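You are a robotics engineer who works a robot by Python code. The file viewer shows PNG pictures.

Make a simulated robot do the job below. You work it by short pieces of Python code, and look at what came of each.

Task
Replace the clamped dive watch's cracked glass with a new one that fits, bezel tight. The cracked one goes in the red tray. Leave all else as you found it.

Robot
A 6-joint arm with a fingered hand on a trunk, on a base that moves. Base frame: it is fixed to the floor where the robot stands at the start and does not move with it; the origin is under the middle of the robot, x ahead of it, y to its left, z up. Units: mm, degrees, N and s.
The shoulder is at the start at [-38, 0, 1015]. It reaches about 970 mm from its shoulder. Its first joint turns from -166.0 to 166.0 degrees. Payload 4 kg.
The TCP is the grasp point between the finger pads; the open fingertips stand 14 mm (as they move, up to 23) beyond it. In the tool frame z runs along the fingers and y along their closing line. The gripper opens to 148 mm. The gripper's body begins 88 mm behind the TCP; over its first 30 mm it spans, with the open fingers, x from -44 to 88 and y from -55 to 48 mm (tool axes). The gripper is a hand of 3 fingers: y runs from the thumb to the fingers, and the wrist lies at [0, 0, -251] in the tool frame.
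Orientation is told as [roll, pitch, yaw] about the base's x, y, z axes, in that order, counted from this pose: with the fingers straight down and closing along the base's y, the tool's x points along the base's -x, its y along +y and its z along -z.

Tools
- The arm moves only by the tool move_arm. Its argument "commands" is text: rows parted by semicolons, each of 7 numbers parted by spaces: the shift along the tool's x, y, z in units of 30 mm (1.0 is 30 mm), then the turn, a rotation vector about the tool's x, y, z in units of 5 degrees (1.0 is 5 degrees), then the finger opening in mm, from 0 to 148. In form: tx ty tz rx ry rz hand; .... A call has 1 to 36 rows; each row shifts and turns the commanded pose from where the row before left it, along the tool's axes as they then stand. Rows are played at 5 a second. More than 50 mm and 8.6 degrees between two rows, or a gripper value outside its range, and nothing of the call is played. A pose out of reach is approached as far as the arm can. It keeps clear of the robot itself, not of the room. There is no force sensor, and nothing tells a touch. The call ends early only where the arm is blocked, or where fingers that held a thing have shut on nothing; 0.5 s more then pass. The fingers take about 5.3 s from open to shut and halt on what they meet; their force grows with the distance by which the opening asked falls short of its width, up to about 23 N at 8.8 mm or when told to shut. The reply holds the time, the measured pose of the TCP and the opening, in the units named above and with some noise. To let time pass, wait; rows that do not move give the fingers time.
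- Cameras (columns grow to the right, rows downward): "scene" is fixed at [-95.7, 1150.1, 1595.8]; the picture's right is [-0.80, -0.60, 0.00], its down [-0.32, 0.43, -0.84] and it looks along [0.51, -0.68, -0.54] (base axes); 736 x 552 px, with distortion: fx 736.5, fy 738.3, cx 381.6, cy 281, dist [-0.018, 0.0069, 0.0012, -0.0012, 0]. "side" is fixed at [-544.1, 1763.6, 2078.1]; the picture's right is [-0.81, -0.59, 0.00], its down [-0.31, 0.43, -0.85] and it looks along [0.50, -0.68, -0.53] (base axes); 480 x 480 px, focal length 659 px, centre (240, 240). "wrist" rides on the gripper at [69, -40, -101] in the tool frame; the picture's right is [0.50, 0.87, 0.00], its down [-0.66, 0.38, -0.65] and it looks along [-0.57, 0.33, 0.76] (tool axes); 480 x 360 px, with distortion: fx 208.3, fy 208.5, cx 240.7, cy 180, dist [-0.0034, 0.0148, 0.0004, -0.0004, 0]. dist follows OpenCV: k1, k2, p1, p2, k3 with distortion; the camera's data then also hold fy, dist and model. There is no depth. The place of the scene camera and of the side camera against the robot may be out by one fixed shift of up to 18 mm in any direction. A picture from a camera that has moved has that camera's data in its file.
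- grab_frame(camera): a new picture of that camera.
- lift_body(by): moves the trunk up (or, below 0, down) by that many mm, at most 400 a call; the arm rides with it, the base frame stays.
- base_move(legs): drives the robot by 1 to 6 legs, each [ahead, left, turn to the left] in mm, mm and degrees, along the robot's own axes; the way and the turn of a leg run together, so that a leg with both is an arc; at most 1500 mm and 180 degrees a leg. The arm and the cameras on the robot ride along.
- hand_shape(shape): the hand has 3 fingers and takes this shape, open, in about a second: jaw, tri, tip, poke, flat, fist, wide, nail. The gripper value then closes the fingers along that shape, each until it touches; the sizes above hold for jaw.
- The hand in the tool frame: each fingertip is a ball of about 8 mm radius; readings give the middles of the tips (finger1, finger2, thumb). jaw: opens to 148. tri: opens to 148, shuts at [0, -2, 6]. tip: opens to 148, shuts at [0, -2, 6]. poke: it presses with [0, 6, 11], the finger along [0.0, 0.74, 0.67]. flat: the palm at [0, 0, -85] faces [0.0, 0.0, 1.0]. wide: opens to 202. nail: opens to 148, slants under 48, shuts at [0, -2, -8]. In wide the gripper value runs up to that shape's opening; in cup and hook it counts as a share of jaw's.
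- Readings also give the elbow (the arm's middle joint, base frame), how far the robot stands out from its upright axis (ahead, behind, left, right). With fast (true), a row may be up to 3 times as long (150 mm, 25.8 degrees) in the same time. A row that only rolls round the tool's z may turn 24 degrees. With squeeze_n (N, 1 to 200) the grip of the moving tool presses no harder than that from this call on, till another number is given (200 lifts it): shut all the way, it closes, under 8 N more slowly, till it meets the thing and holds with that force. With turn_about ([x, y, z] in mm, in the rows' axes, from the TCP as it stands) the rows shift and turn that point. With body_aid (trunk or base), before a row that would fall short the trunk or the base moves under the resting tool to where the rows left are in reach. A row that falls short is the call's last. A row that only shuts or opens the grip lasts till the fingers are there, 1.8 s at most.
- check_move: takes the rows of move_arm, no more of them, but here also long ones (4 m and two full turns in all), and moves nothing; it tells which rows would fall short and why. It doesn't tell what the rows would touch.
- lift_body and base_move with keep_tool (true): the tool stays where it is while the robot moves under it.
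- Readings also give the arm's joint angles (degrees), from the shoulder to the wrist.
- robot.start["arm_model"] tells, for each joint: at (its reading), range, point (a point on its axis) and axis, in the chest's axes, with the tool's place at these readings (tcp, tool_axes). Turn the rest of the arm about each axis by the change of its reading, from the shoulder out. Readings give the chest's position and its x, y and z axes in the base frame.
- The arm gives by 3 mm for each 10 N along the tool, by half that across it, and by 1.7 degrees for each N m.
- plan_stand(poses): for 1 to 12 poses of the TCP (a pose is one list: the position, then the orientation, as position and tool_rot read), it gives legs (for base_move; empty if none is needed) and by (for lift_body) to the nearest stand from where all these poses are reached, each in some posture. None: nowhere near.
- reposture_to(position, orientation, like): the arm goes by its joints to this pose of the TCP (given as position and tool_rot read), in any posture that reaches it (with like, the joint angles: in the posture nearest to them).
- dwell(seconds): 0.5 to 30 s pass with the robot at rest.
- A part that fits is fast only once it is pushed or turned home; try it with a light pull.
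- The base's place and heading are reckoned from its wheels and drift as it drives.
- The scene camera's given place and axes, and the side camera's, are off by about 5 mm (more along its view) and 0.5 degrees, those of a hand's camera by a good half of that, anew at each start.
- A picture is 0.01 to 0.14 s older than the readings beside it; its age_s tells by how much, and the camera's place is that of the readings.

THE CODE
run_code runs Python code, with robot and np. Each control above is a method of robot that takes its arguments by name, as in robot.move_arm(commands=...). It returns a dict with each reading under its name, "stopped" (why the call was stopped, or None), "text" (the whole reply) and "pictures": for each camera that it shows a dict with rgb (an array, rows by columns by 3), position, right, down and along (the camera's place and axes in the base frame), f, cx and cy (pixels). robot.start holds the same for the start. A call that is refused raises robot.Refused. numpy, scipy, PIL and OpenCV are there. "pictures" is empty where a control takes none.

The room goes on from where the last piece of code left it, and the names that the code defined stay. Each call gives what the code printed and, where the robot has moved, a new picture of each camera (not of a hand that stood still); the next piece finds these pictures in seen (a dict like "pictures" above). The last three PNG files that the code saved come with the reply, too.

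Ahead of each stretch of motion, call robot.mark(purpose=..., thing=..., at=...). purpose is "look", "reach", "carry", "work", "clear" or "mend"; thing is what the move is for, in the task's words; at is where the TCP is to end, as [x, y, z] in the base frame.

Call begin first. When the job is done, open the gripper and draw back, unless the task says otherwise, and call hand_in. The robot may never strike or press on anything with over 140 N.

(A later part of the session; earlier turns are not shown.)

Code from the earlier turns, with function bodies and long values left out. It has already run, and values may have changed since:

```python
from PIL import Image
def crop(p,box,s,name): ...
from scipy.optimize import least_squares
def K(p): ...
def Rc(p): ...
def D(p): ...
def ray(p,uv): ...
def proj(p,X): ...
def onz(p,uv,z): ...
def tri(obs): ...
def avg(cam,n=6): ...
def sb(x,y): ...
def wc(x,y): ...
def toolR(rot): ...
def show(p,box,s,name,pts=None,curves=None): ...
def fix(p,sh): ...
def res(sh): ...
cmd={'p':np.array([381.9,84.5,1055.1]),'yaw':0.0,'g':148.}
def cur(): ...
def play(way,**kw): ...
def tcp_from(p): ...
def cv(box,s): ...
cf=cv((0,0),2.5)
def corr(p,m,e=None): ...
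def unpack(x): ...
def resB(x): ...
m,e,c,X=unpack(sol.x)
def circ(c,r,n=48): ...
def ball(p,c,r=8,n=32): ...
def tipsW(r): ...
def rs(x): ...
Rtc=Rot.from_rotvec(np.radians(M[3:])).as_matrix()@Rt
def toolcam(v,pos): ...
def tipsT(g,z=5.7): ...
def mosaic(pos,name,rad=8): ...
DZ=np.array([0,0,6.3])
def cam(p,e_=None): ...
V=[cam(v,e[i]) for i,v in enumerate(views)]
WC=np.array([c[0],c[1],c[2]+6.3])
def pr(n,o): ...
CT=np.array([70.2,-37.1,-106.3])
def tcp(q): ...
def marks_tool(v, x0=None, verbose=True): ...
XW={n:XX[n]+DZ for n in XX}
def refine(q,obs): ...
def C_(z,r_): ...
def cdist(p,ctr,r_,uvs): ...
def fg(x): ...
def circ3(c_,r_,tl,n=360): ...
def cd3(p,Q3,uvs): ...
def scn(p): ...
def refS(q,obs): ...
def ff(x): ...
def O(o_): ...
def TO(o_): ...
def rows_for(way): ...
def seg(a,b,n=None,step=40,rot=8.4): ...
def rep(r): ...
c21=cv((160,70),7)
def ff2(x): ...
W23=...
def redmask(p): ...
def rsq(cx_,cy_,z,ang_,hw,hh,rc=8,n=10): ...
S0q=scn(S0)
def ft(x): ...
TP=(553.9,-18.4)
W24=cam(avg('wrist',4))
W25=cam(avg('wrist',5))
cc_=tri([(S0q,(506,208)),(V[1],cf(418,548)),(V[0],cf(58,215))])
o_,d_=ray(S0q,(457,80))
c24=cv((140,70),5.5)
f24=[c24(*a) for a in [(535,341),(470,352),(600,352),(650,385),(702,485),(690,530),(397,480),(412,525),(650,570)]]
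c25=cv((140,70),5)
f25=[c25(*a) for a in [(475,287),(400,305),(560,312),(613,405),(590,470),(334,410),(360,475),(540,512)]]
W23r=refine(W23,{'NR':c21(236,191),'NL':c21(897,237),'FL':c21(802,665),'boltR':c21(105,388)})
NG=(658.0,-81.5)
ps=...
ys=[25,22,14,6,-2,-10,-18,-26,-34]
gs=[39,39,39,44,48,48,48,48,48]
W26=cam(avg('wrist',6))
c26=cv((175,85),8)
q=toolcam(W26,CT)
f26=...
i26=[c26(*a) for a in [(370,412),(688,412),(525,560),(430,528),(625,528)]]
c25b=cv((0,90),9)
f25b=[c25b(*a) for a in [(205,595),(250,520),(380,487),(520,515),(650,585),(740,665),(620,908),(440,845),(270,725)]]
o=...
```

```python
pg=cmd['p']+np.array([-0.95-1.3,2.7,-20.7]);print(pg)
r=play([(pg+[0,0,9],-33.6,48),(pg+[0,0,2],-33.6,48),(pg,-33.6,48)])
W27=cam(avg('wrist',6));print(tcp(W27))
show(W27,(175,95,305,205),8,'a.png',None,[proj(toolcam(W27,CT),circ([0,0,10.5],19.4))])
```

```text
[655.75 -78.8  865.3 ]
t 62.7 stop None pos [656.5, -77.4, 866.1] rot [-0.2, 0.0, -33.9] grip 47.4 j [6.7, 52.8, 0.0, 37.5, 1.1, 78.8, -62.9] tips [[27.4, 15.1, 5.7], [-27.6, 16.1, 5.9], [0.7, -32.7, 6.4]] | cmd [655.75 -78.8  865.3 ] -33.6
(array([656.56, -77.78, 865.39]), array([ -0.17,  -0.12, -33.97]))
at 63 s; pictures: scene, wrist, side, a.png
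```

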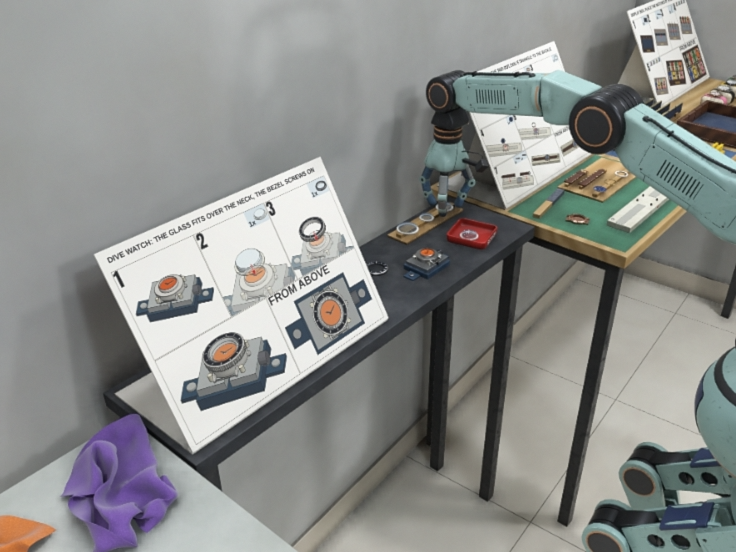

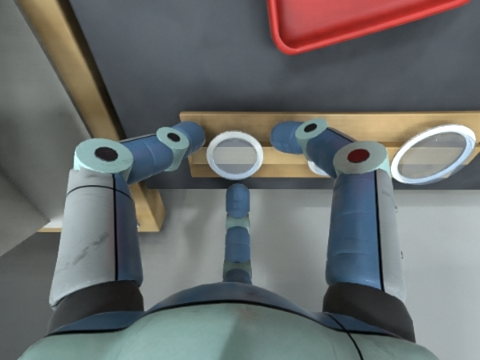

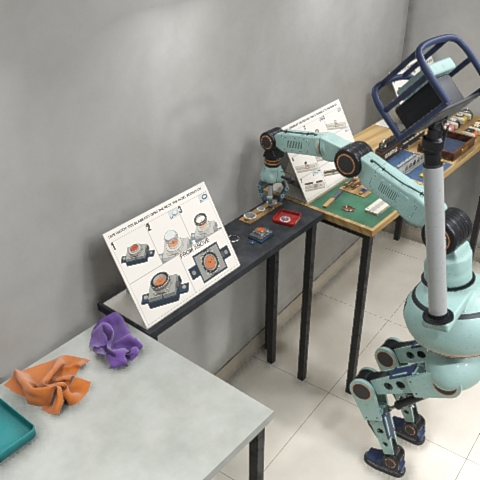

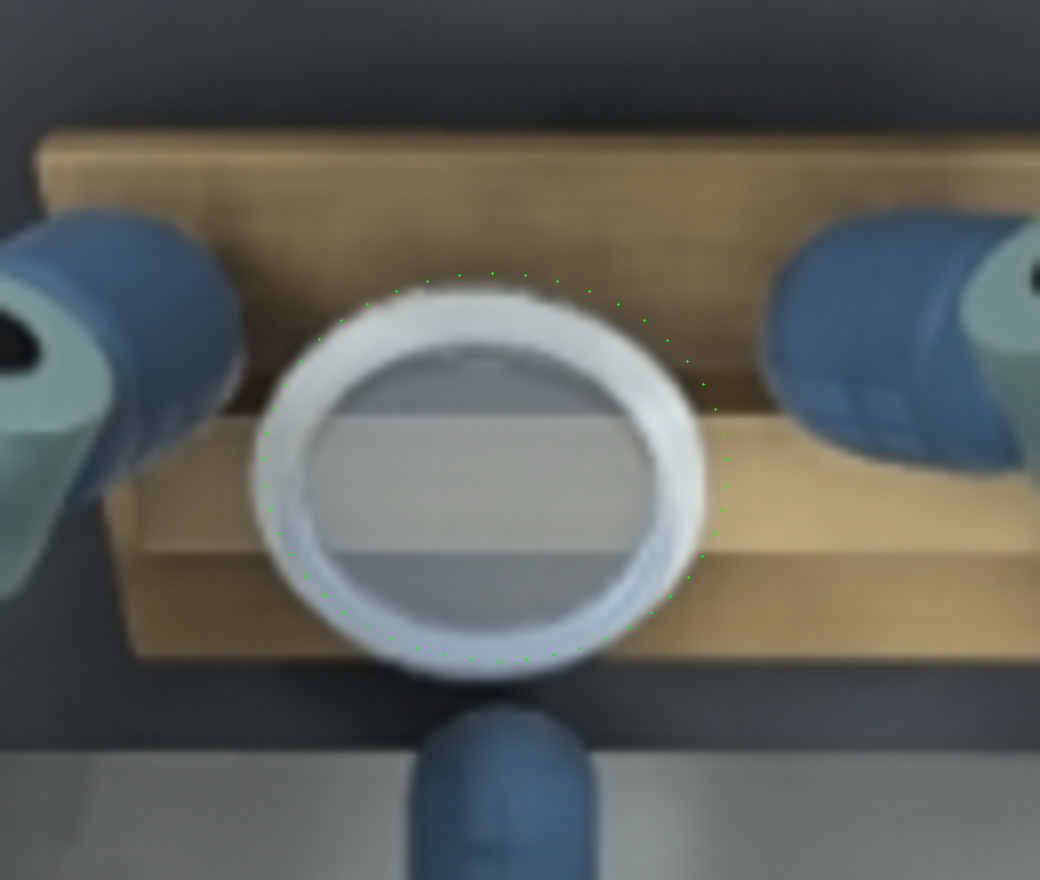

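```python
c27=cv((175,95),8);q=toolcam(W27,CT)
f27=[c27(*a) for a in [(478,284),(370,310),(290,378),(250,480),(275,568),(340,635),(590,312),(668,380),(706,485),(685,565),(620,637)]]
for R_ in (19.1,19.4):
    o=least_squares(lambda x:np.r_[cd3(q,circ3(x[:3],R_,[0,0]),f27)],[0,0,10]);print(R_,o.x,o.fun.std(),tcp(W27)[0]+Rc(W27).T@Rtc@o.x[:3])
o=least_squares(lambda x:np.r_[cd3(W26,circ3(x[:3],x[3],[0,0]),f26),cd3(W27,circ3(x[:3],x[3],[0,0]),f27)],[658,-80,855,19.3]);print(o.x,o.fun.std())
S27=avg('scene',8);show(S27,(410,165,480,235),13,'a.png')
```

```text
19.1 [-0.81 -1.12  8.79] 0.4081173923294984 [656.61 -79.19 856.61]
19.4 [-1.92 -0.55 10.59] 0.4081173917190205 [657.85 -79.35 854.8 ]
[657.97 -79.09 854.8   19.46] 0.517310552575973
at 63 s; pictures: a.png
```

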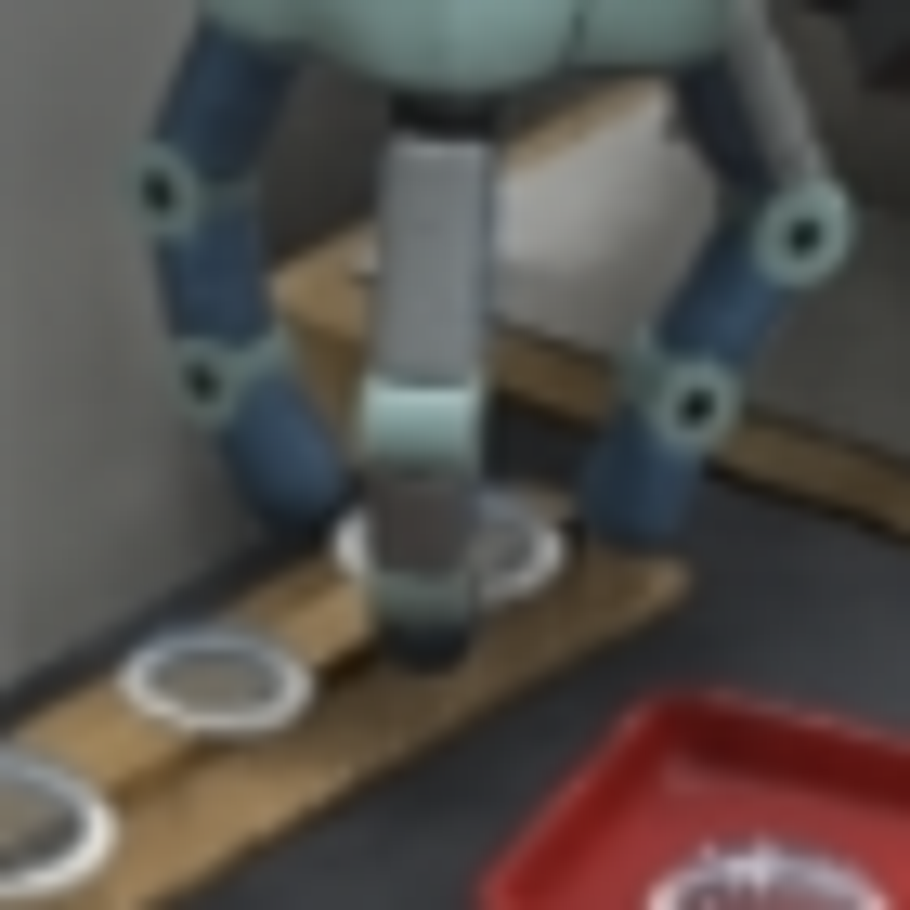

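```python
pg=cmd['p']+np.array([0,-1.2,-0.6])
r=play([(pg,-33.6,44),(pg,-33.6,0),(pg,-33.6,0),(pg,-33.6,0)],squeeze_n=4)
W28=cam(avg('wrist',5));print(tcp(W28))
show(W28,(175,95,305,205),8,'a.png',None,[proj(toolcam(W28,CT),circ([0,0,10.5],19.4))])
if 28<r['grip_width']<41:
    robot.mark(purpose='carry',thing='new glass',at=[561,133,883])
    r=play([(pg+[0,0,z],-33.6,0) for z in (0.7,1.6,3,5,8)])
    W29=cam(avg('wrist',5));print(tcp(W29))
    show(W29,(175,95,305,205),8,'b.png',None,[proj(toolcam(W29,CT),circ([0,0,10.5],19.4))])
    show(avg('scene',6),(410,165,480,235),13,'c.png')
```

```text
t 64.3 stop None pos [655.4, -81.4, 865.7] rot [-0.2, 0.0, -33.9] grip 33.6 j [6.8, 52.9, 0.0, 37.6, 1.1, 78.7, -63.0] tips [[21.3, 12.1, 6.3], [-20.6, 12.3, 6.7], [-0.3, -23.6, 6.1]] | cmd [655.75 -80.   864.7 ] -33.6
(array([656.86, -78.51, 866.17]), array([ -0.14,  -0.09, -33.84]))
t 65.7 stop None pos [655.1, -79.6, 874.3] rot [-0.2, 0.0, -33.9] grip 32.8 j [6.8, 52.3, 0.0, 37.0, 1.1, 79.7, -63.0] tips [[21.3, 12.1, 6.3], [-20.6, 12.3, 6.7], [-0.3, -23.6, 6.1]] | cmd [655.75 -80.   872.7 ] -33.6
(array([655.95, -79.32, 874.78]), array([ -0.18,  -0.12, -33.91]))
at 66 s; pictures: scene, wrist, side, a.png, b.png, c.png
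```

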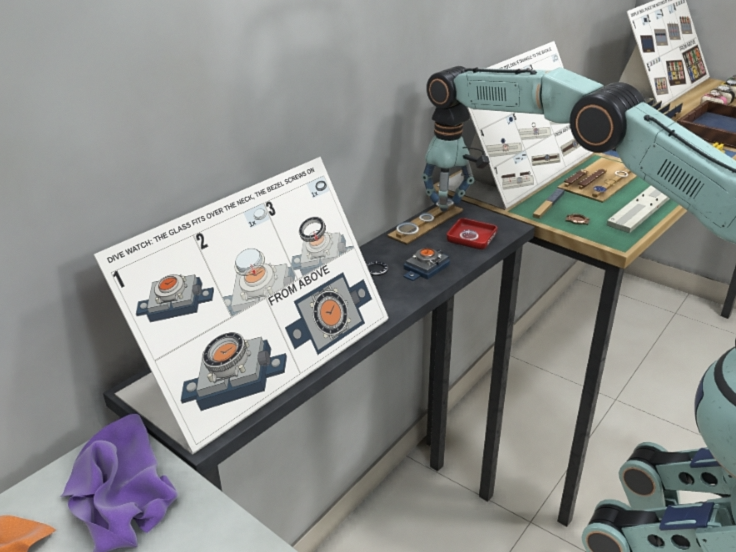

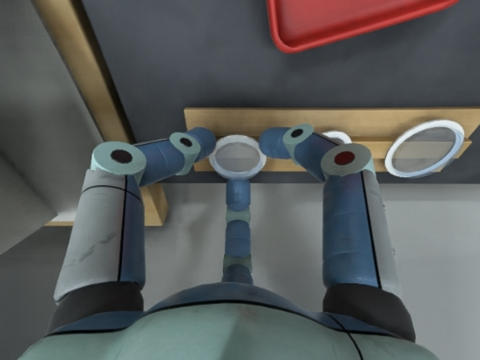

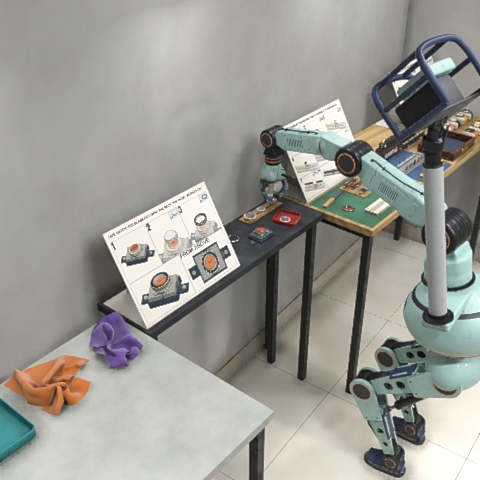

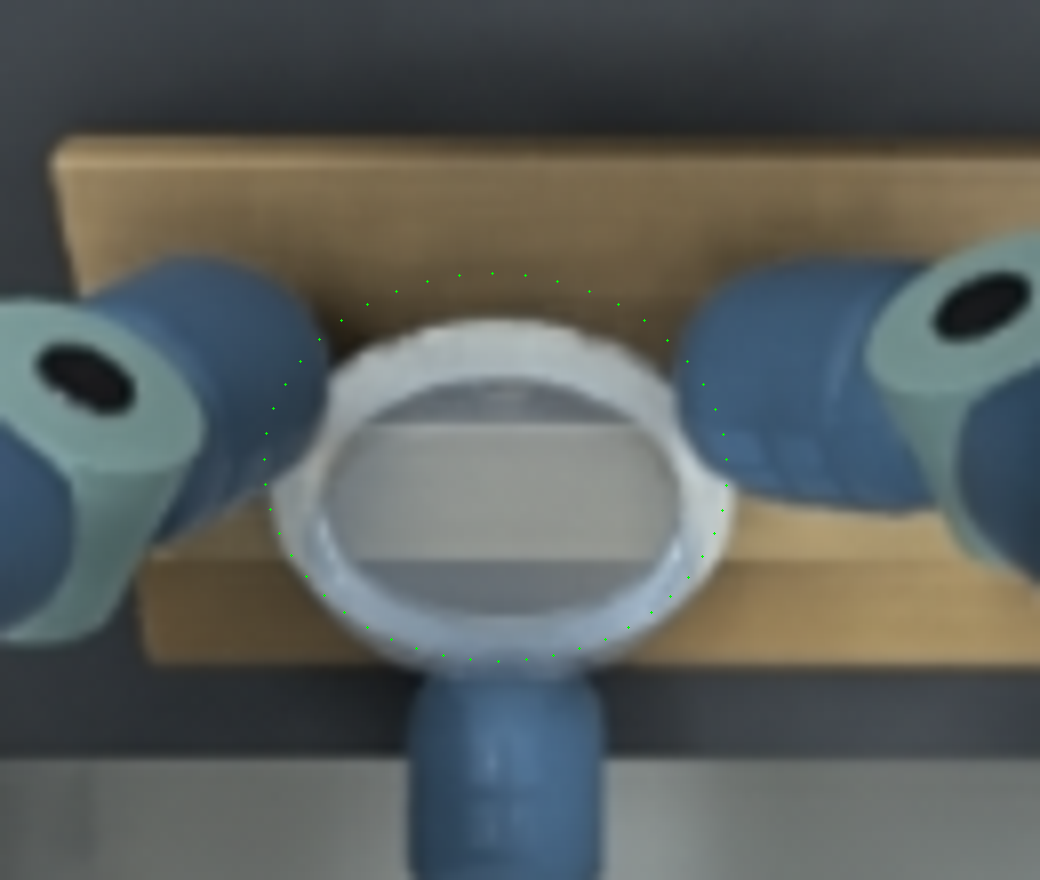

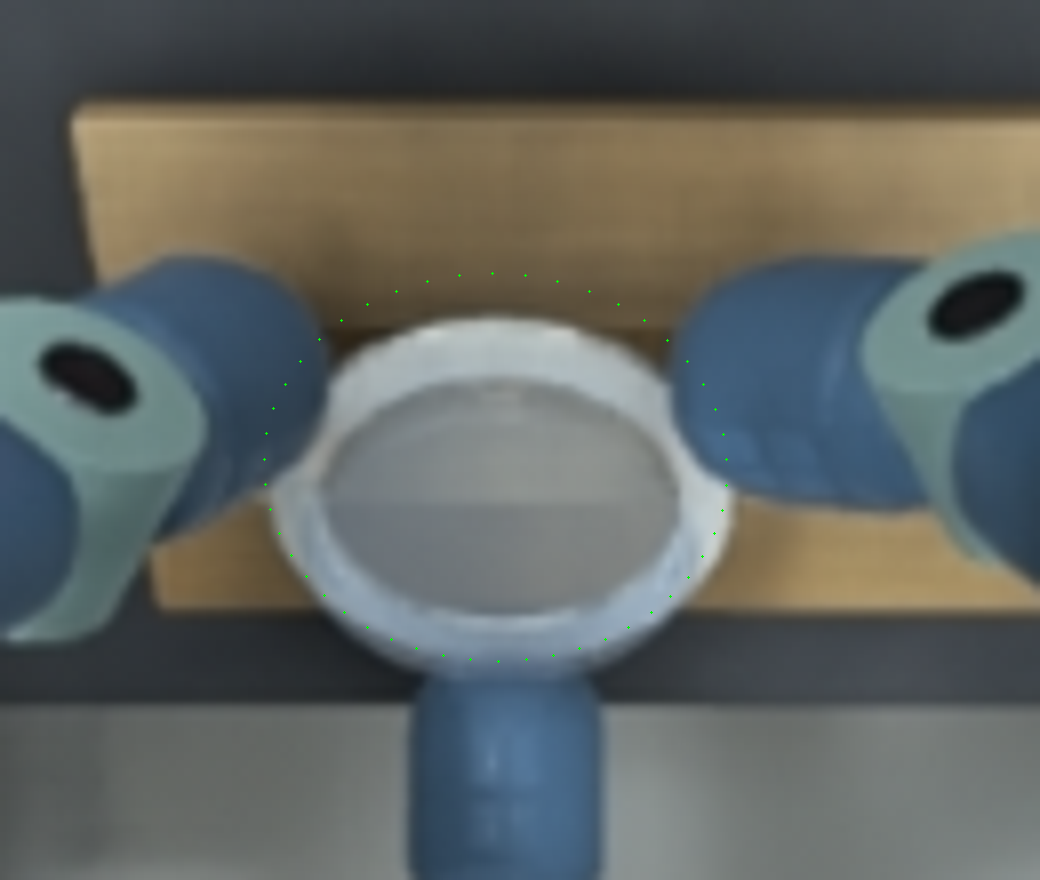

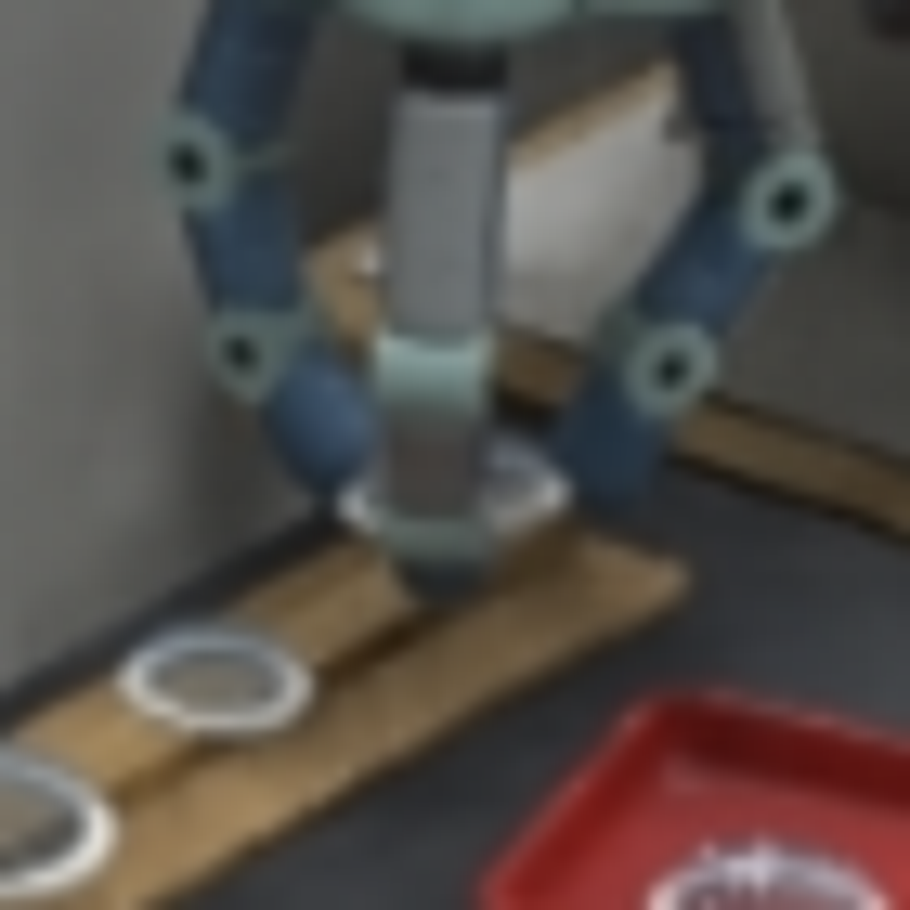

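```python
q=toolcam(W29,CT)
fo=[c27(*a) for a in [(500,317),(420,330),(350,366),(590,332),(655,372),(271,500),(733,500),(290,565),(715,565)]]
fi=[c27(*a) for a in [(500,617),(420,603),(350,560),(580,603),(652,560)]]
def fit_held(v,fo,fi,x0=(0,0,10,0,0)):
    q=toolcam(v,CT)
    o=least_squares(lambda x:np.r_[cd3(q,circ3(x[:3],19.4,x[3:]),fo),cd3(q,circ3(x[:3],14.65,x[3:]),fi)],x0);return o
o=fit_held(W29,fo,fi);print(o.x,o.fun.std());GH=o.x
o2=fit_held(W27,f27,[c27(*a) for a in [(482,632),(400,612),(335,560),(565,612),(630,560)]]);print('flat ref',o2.x,o2.fun.std())
d=(W29['rgb'].astype(float)-W28['rgb'])[125:185,200:275]
Image.fromarray(np.clip(128+3*d,0,255).astype(np.uint8)).resize((900,720),Image.BICUBIC).save('b.png')
show(W29,(195,120,280,190),12,'a.png',None,[proj(q,circ3(GH[:3],19.4,GH[3:],60)),proj(q,circ3(GH[:3],14.65,GH[3:],60))])
```

```text
[-0.39  0.79  8.58  5.67  9.18] 0.4593119705382354
flat ref [-2.8  -0.03 12.27 -0.48 -2.46] 0.2864676012414674
at 66 s; pictures: b.png, a.png
```

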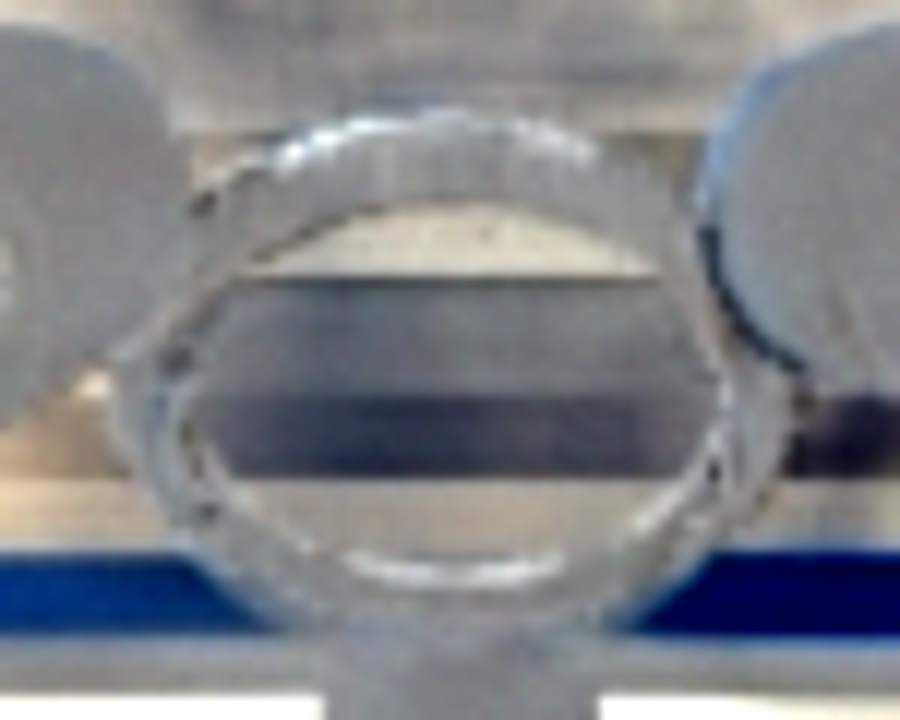

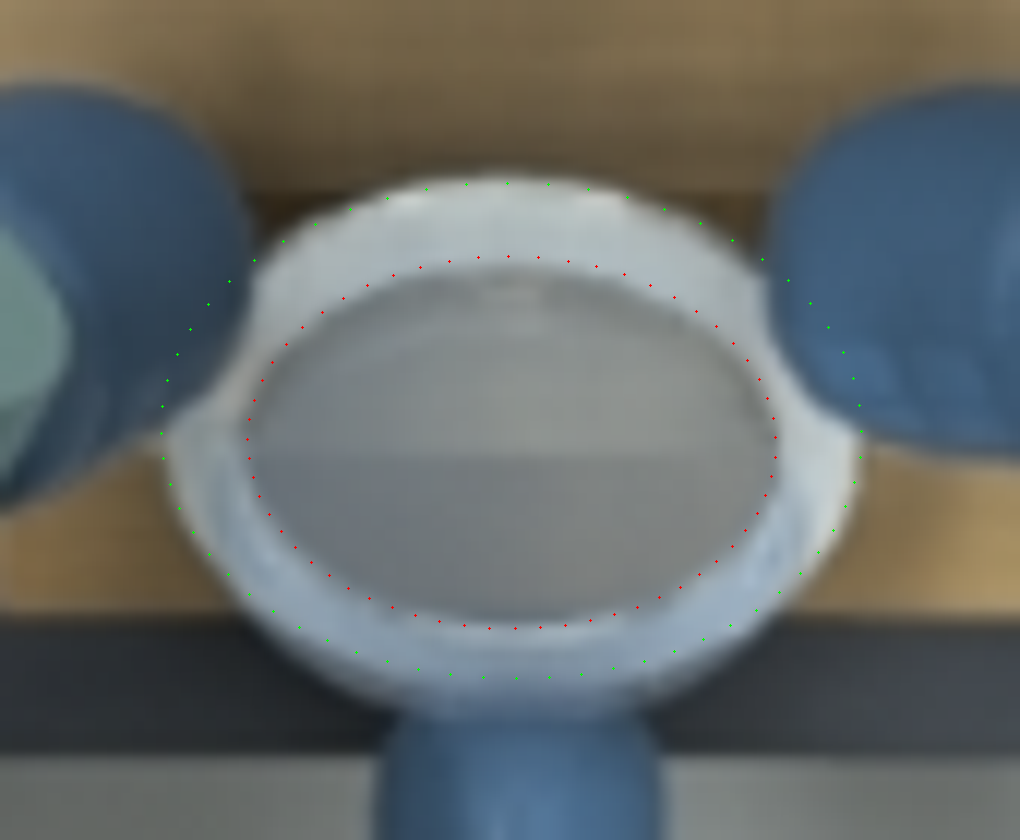

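```python
XY=(561.4,132.3)
ps=[(655,-79,880),(651,-72,889),(643,-55,897),(631,-28,902),(617,4,904),(603,37,904),(589,69,904),(577,97,904),(568,117,903),(563,128,901),(*XY,897),(*XY,893),(*XY,890)]
r=play([(p_,-33.6,0) for p_ in ps])
W30=cam(avg('wrist',6));print(tcp(W30))
show(W30,(160,70,320,210),7,'a.png',proj(W30,X+DZ))
show(avg('scene',6),(395,215,465,285),13,'b.png')
```

```text
t 68.8 stop None pos [562.0, 133.7, 891.4] rot [-0.2, 0.0, -33.9] grip 33.6 j [-13.3, 33.2, 0.0, 72.0, -3.0, 64.2, -41.7] tips [[21.3, 12.1, 6.3], [-20.9, 12.1, 5.4], [-0.3, -23.6, 6.1]] | cmd [561.4 132.3 890. ] -33.6
(array([561.07, 133.77, 892.46]), array([ -0.08,  -0.13, -33.88]))
at 69 s; pictures: scene, wrist, side, a.png, b.png
```

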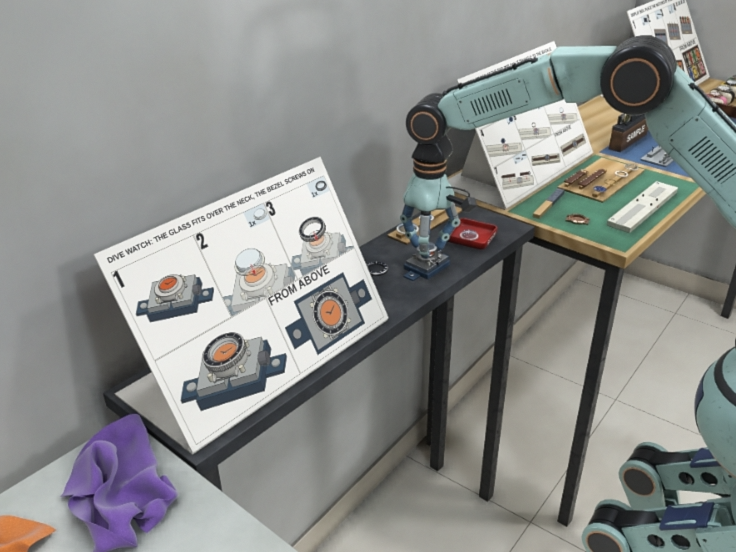

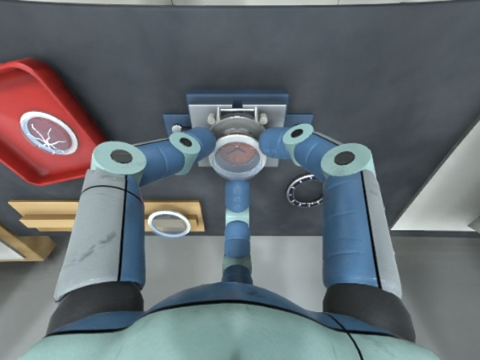

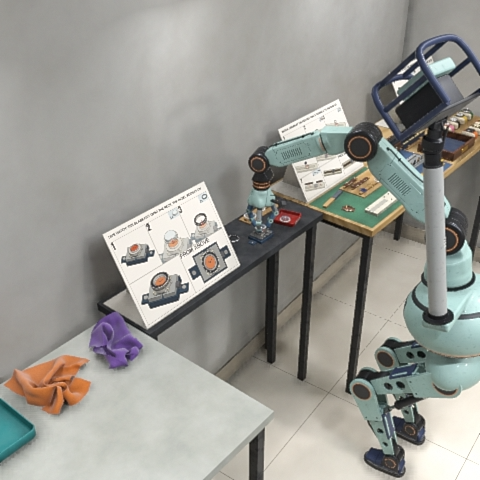

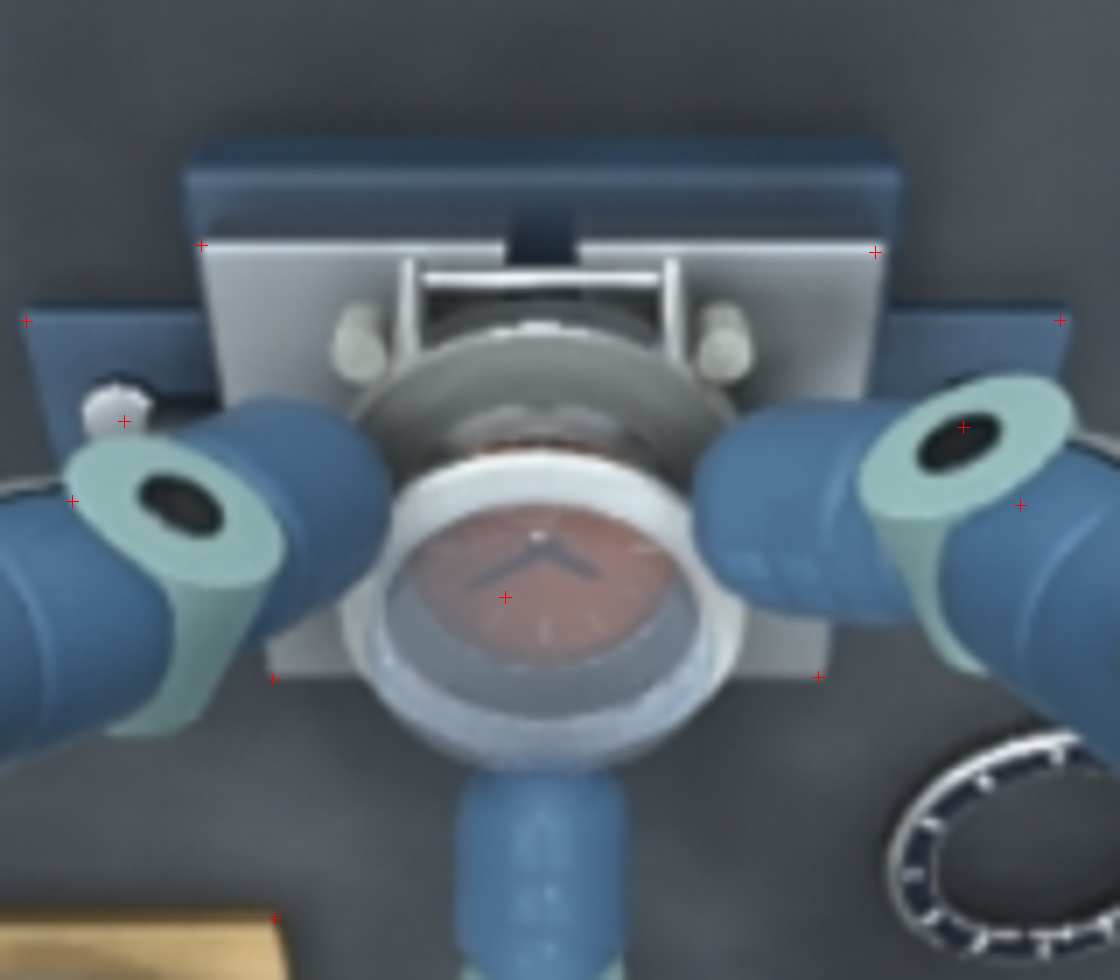

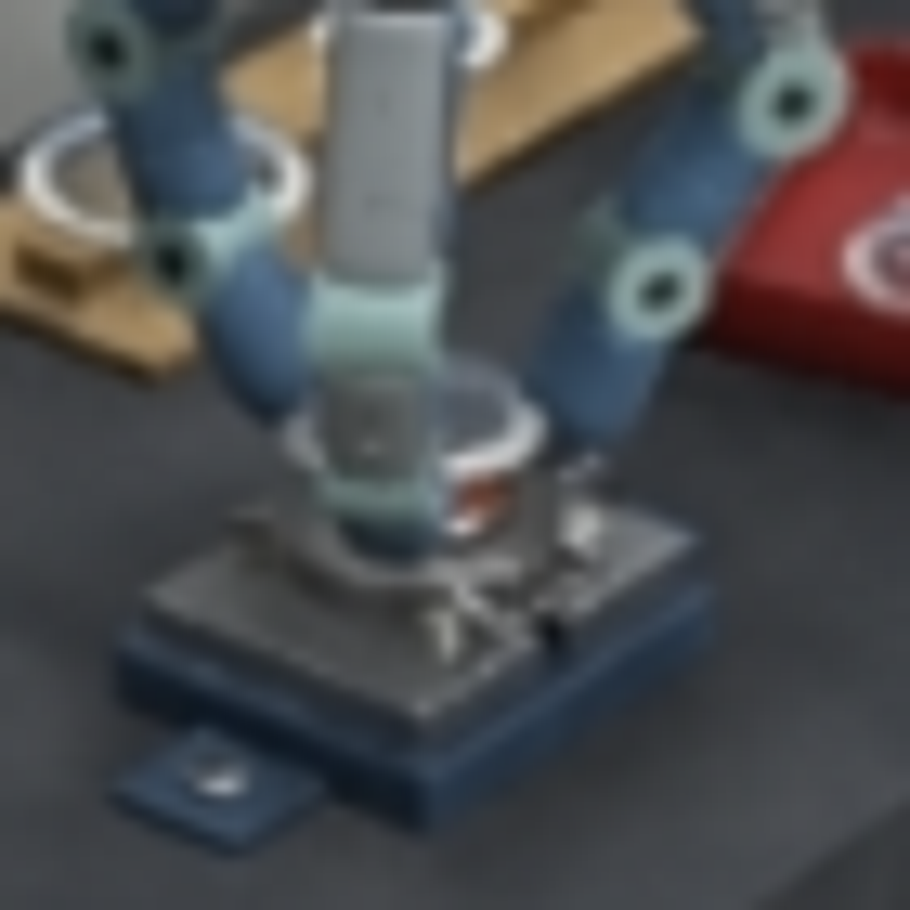

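```python
def vice(u,v,z):
    a=np.radians(-3.78);return np.array([WC[0]+u*np.cos(a)-v*np.sin(a),WC[1]+u*np.sin(a)+v*np.cos(a),z])
XW.update(NL=vice(-25.7,32.55,859.8),NR=vice(-25.7,-32.55,859.8),FL=vice(25.7,32.55,859.8),FR=vice(25.7,-32.55,859.8),tLn=vice(-11.5,57.6,843.4),tLf=vice(11.5,57.6,843.4),tRn=vice(-11.5,-57.6,843.4),tRf=vice(11.5,-57.6,843.4),boltL=vice(0,48.25,845.8),boltR=vice(0,-48.25,845.8),pin=vice(0,0,872.3))
W30r=refine(W30,{'NR':c21(200,241),'NL':c21(886,241),'FR':c21(271,679),'FL':c21(825,678),'tRn':c21(21,311),'tLn':c21(1072,311),'pin':c21(540,539)})
print(tcp(W30r));Tn=Rc(W30r).T@Rtc
print('neck in tool',Tn.T@(vice(0,0,873)-tcp(W30r)[0]))
fo=[c21(*a) for a in [(542,449),(470,460),(410,492),(620,461),(678,495),(341,610),(745,610),(357,665),(729,665)]]
fi=[c21(*a) for a in [(542,716),(470,704),(410,662),(615,704),(678,662)]]
o=fit_held(W30,fo,fi);print(o.x,o.fun.std())
gw=tcp(W30r)[0]+Tn@o.x[:3];print('glass world',gw,gw[:2]-WC[:2])
```

```text
refine [ 1.79 -0.35 -1.46 -0.03  0.02  0.01] 2.4949045954938738
(array([562.81, 133.37, 890.96]), array([ -0.11,  -0.12, -33.89]))
neck in tool [ 1.07 -0.29 17.96]
[-0.65  0.89  9.21  5.12  7.61] 0.3257487836552257
glass world [563.85 133.72 881.75] [2.08 0.04]
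at 69 s; pictures: none, as the robot has not moved
```

```python
r=play([((560.9,132.4,886),-33.6,0),((560.7,132.4,883.6),-33.6,0),((560.2,132.4,882.6),-33.6,0)])
W31=cam(avg('wrist',6));print(tcp(W31))
show(W31,(160,70,320,210),7,'a.png',proj(W31,np.array(list(XW.values()))))
show(avg('scene',6),(395,215,465,285),13,'b.png')
```

```text
t 69.7 stop None pos [561.2, 133.5, 883.9] rot [-0.2, 0.0, -33.9] grip 33.6 j [-13.4, 33.6, 0.0, 72.6, -3.0, 63.1, -41.6] tips [[21.1, 12.7, 5.4], [-20.9, 12.1, 5.4], [-0.3, -23.6, 6.1]] | cmd [560.2 132.4 882.6] -33.6
(array([560.68, 135.14, 883.16]), array([ -0.06,  -0.12, -33.86]))
at 70 s; pictures: scene, wrist, side, a.png, b.png
```

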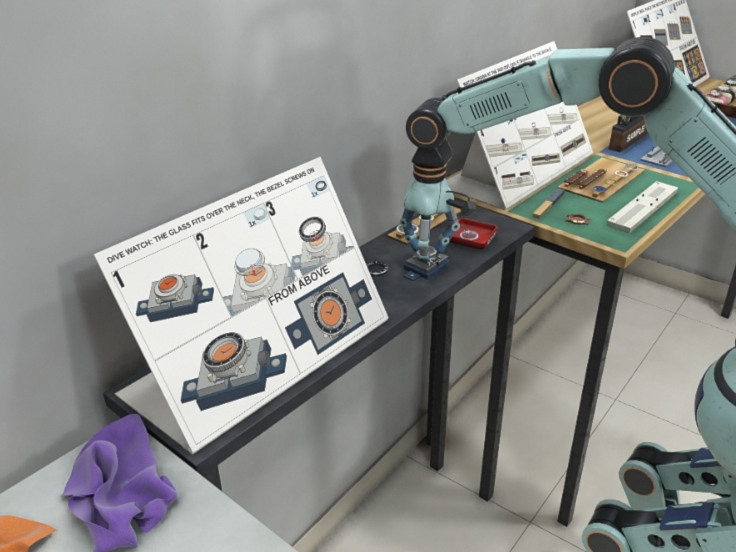

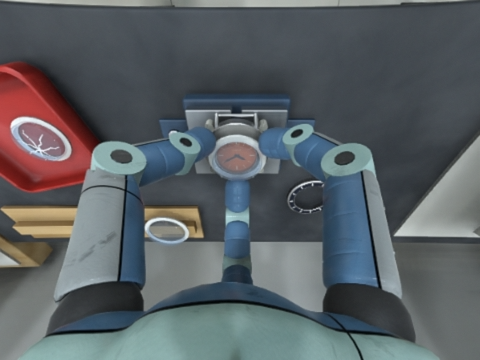

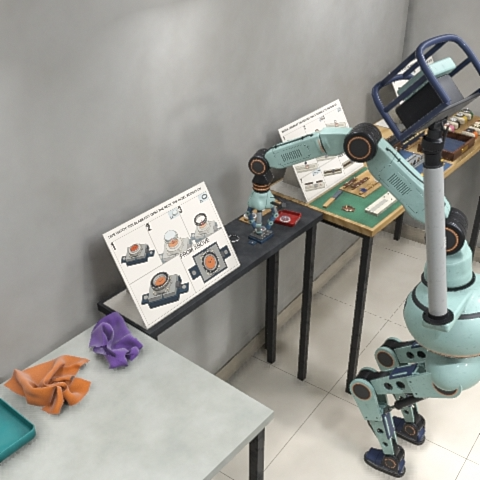

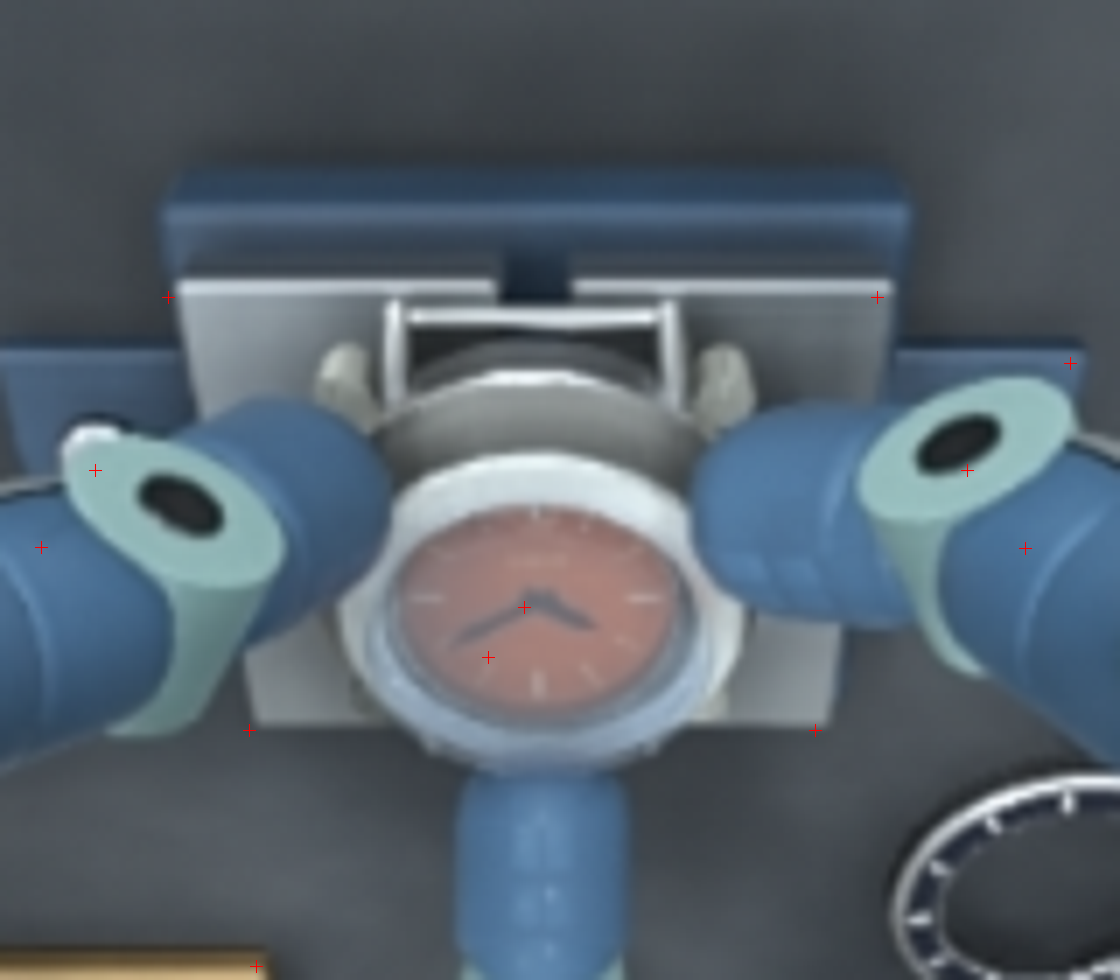

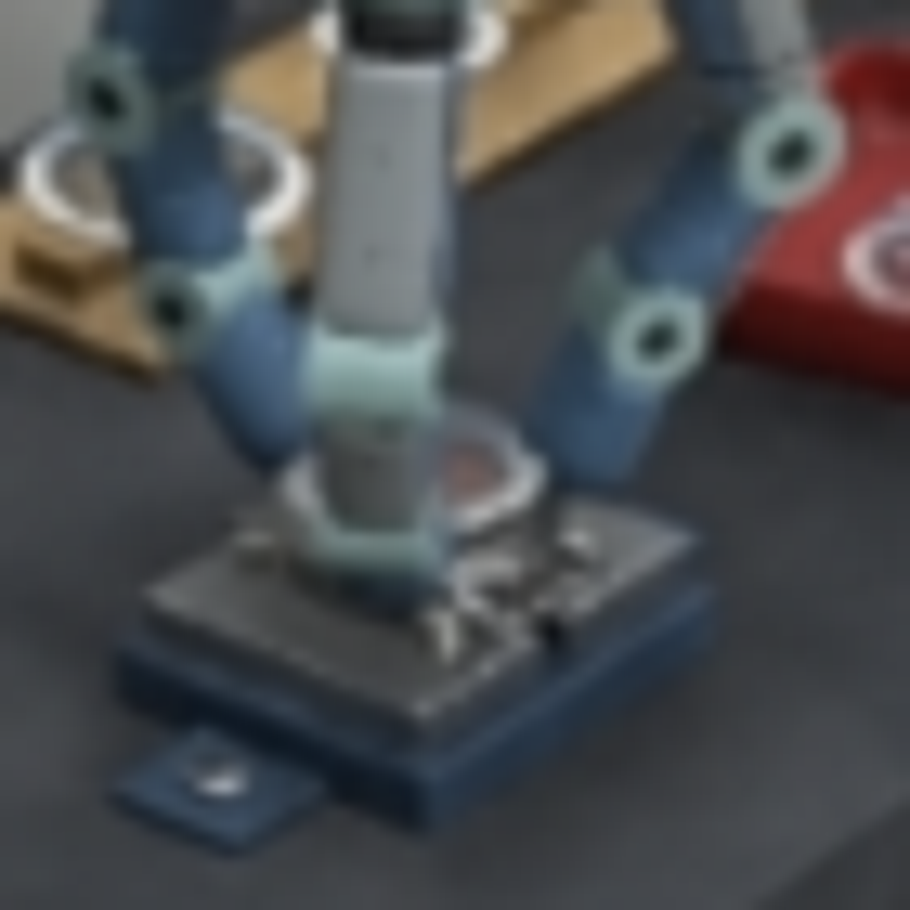

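```python
W31r=refine(W31,{'NR':c21(177,281),'NL':c21(893,281),'FR':c21(257,726),'FL':c21(829,724),'tLn':c21(1085,351),'pin':c21(538,600)})
print(tcp(W31r));Tn=Rc(W31r).T@Rtc
print('neck in tool',Tn.T@(vice(0,0,873)-tcp(W31r)[0]))
fo=[c21(*a) for a in [(541,452),(470,463),(410,494),(620,465),(678,499),(339,612),(745,612),(355,667),(728,667)]]
fi=[c21(*a) for a in [(542,719),(470,707),(410,665),(615,707),(677,665)]]
o=fit_held(W31,fo,fi);print(o.x,o.fun.std())
gw=tcp(W31r)[0]+Tn@o.x[:3];print('glass world',gw,gw[:2]-WC[:2])
show(W31r,(195,115,280,190),12,'a.png',None,[proj(W31r,C_(873.3,14.4)),proj(W31r,C_(869.2,22))])
```

```text
refine [ 1.46 -1.18 -0.61  0.01  0.05 -0.05] 1.8233888518548098
(array([562.15, 133.86, 882.57]), array([ -0.06,  -0.13, -33.92]))
neck in tool [ 0.24 -0.36  9.57]
[-0.74  0.82  8.78  5.09  7.8 ] 0.3112920146663176
glass world [563.24 134.11 873.79] [1.47 0.43]
at 70 s; pictures: a.png
```

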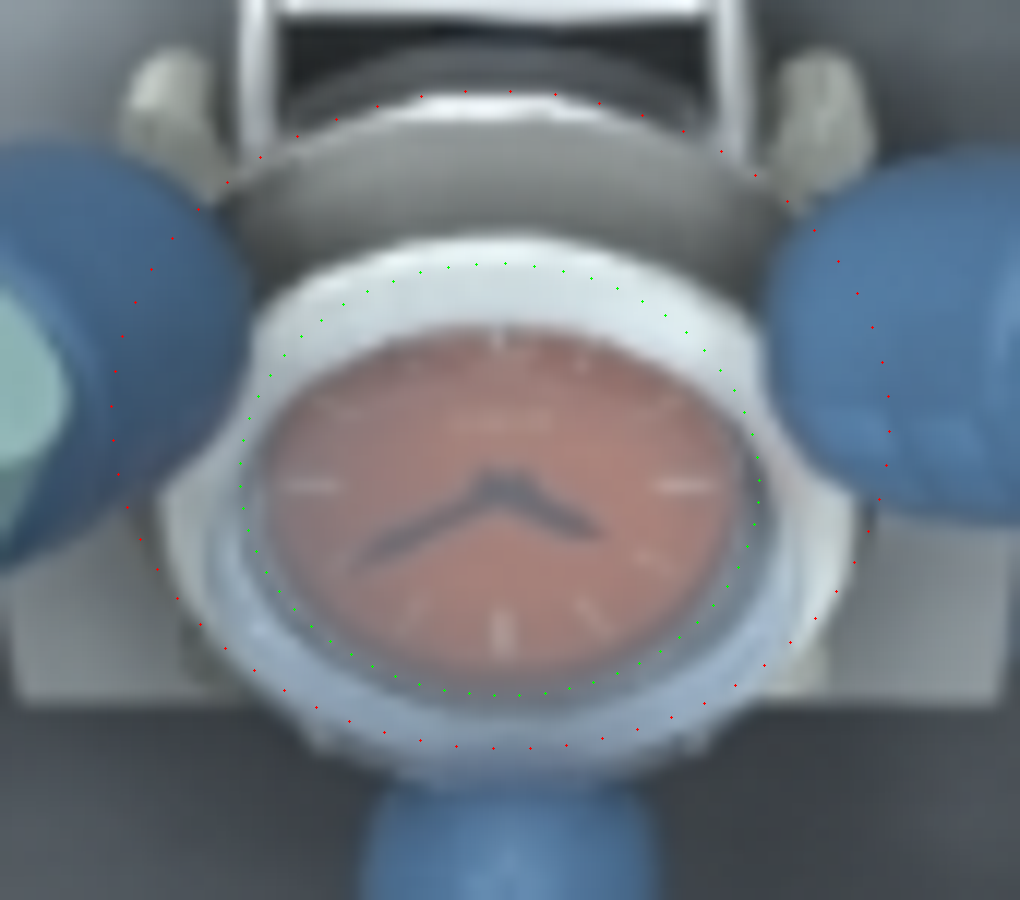

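```python
r=play([((559.0,131.9,882.9),-33.6,0),((559.0,131.9,882.6),-33.6,0),((559.0,131.9,882.6),-33.6,0),((559.0,131.9,882.6),-33.6,42),((559.0,131.9,882.6),-33.6,42)])
W32=cam(avg('wrist',6));print(tcp(W32))
show(W32,(160,70,320,210),7,'a.png',proj(W32,np.array(list(XW.values()))))
show(avg('scene',6),(395,215,465,285),13,'b.png')
```

```text
t 71.5 stop None pos [558.8, 132.3, 881.3] rot [-0.2, 0.0, -33.9] grip 41.2 j [-13.3, 33.4, 0.0, 73.1, -3.0, 62.8, -41.6] tips [[24.1, 14.2, 5.8], [-24.8, 13.7, 6.3], [-0.2, -28.3, 6.2]] | cmd [559.  131.9 882.6] -33.6
(array([559.39, 134.62, 882.92]), array([ -0.11,  -0.03, -33.89]))
at 72 s; pictures: scene, wrist, side, a.png, b.png
```

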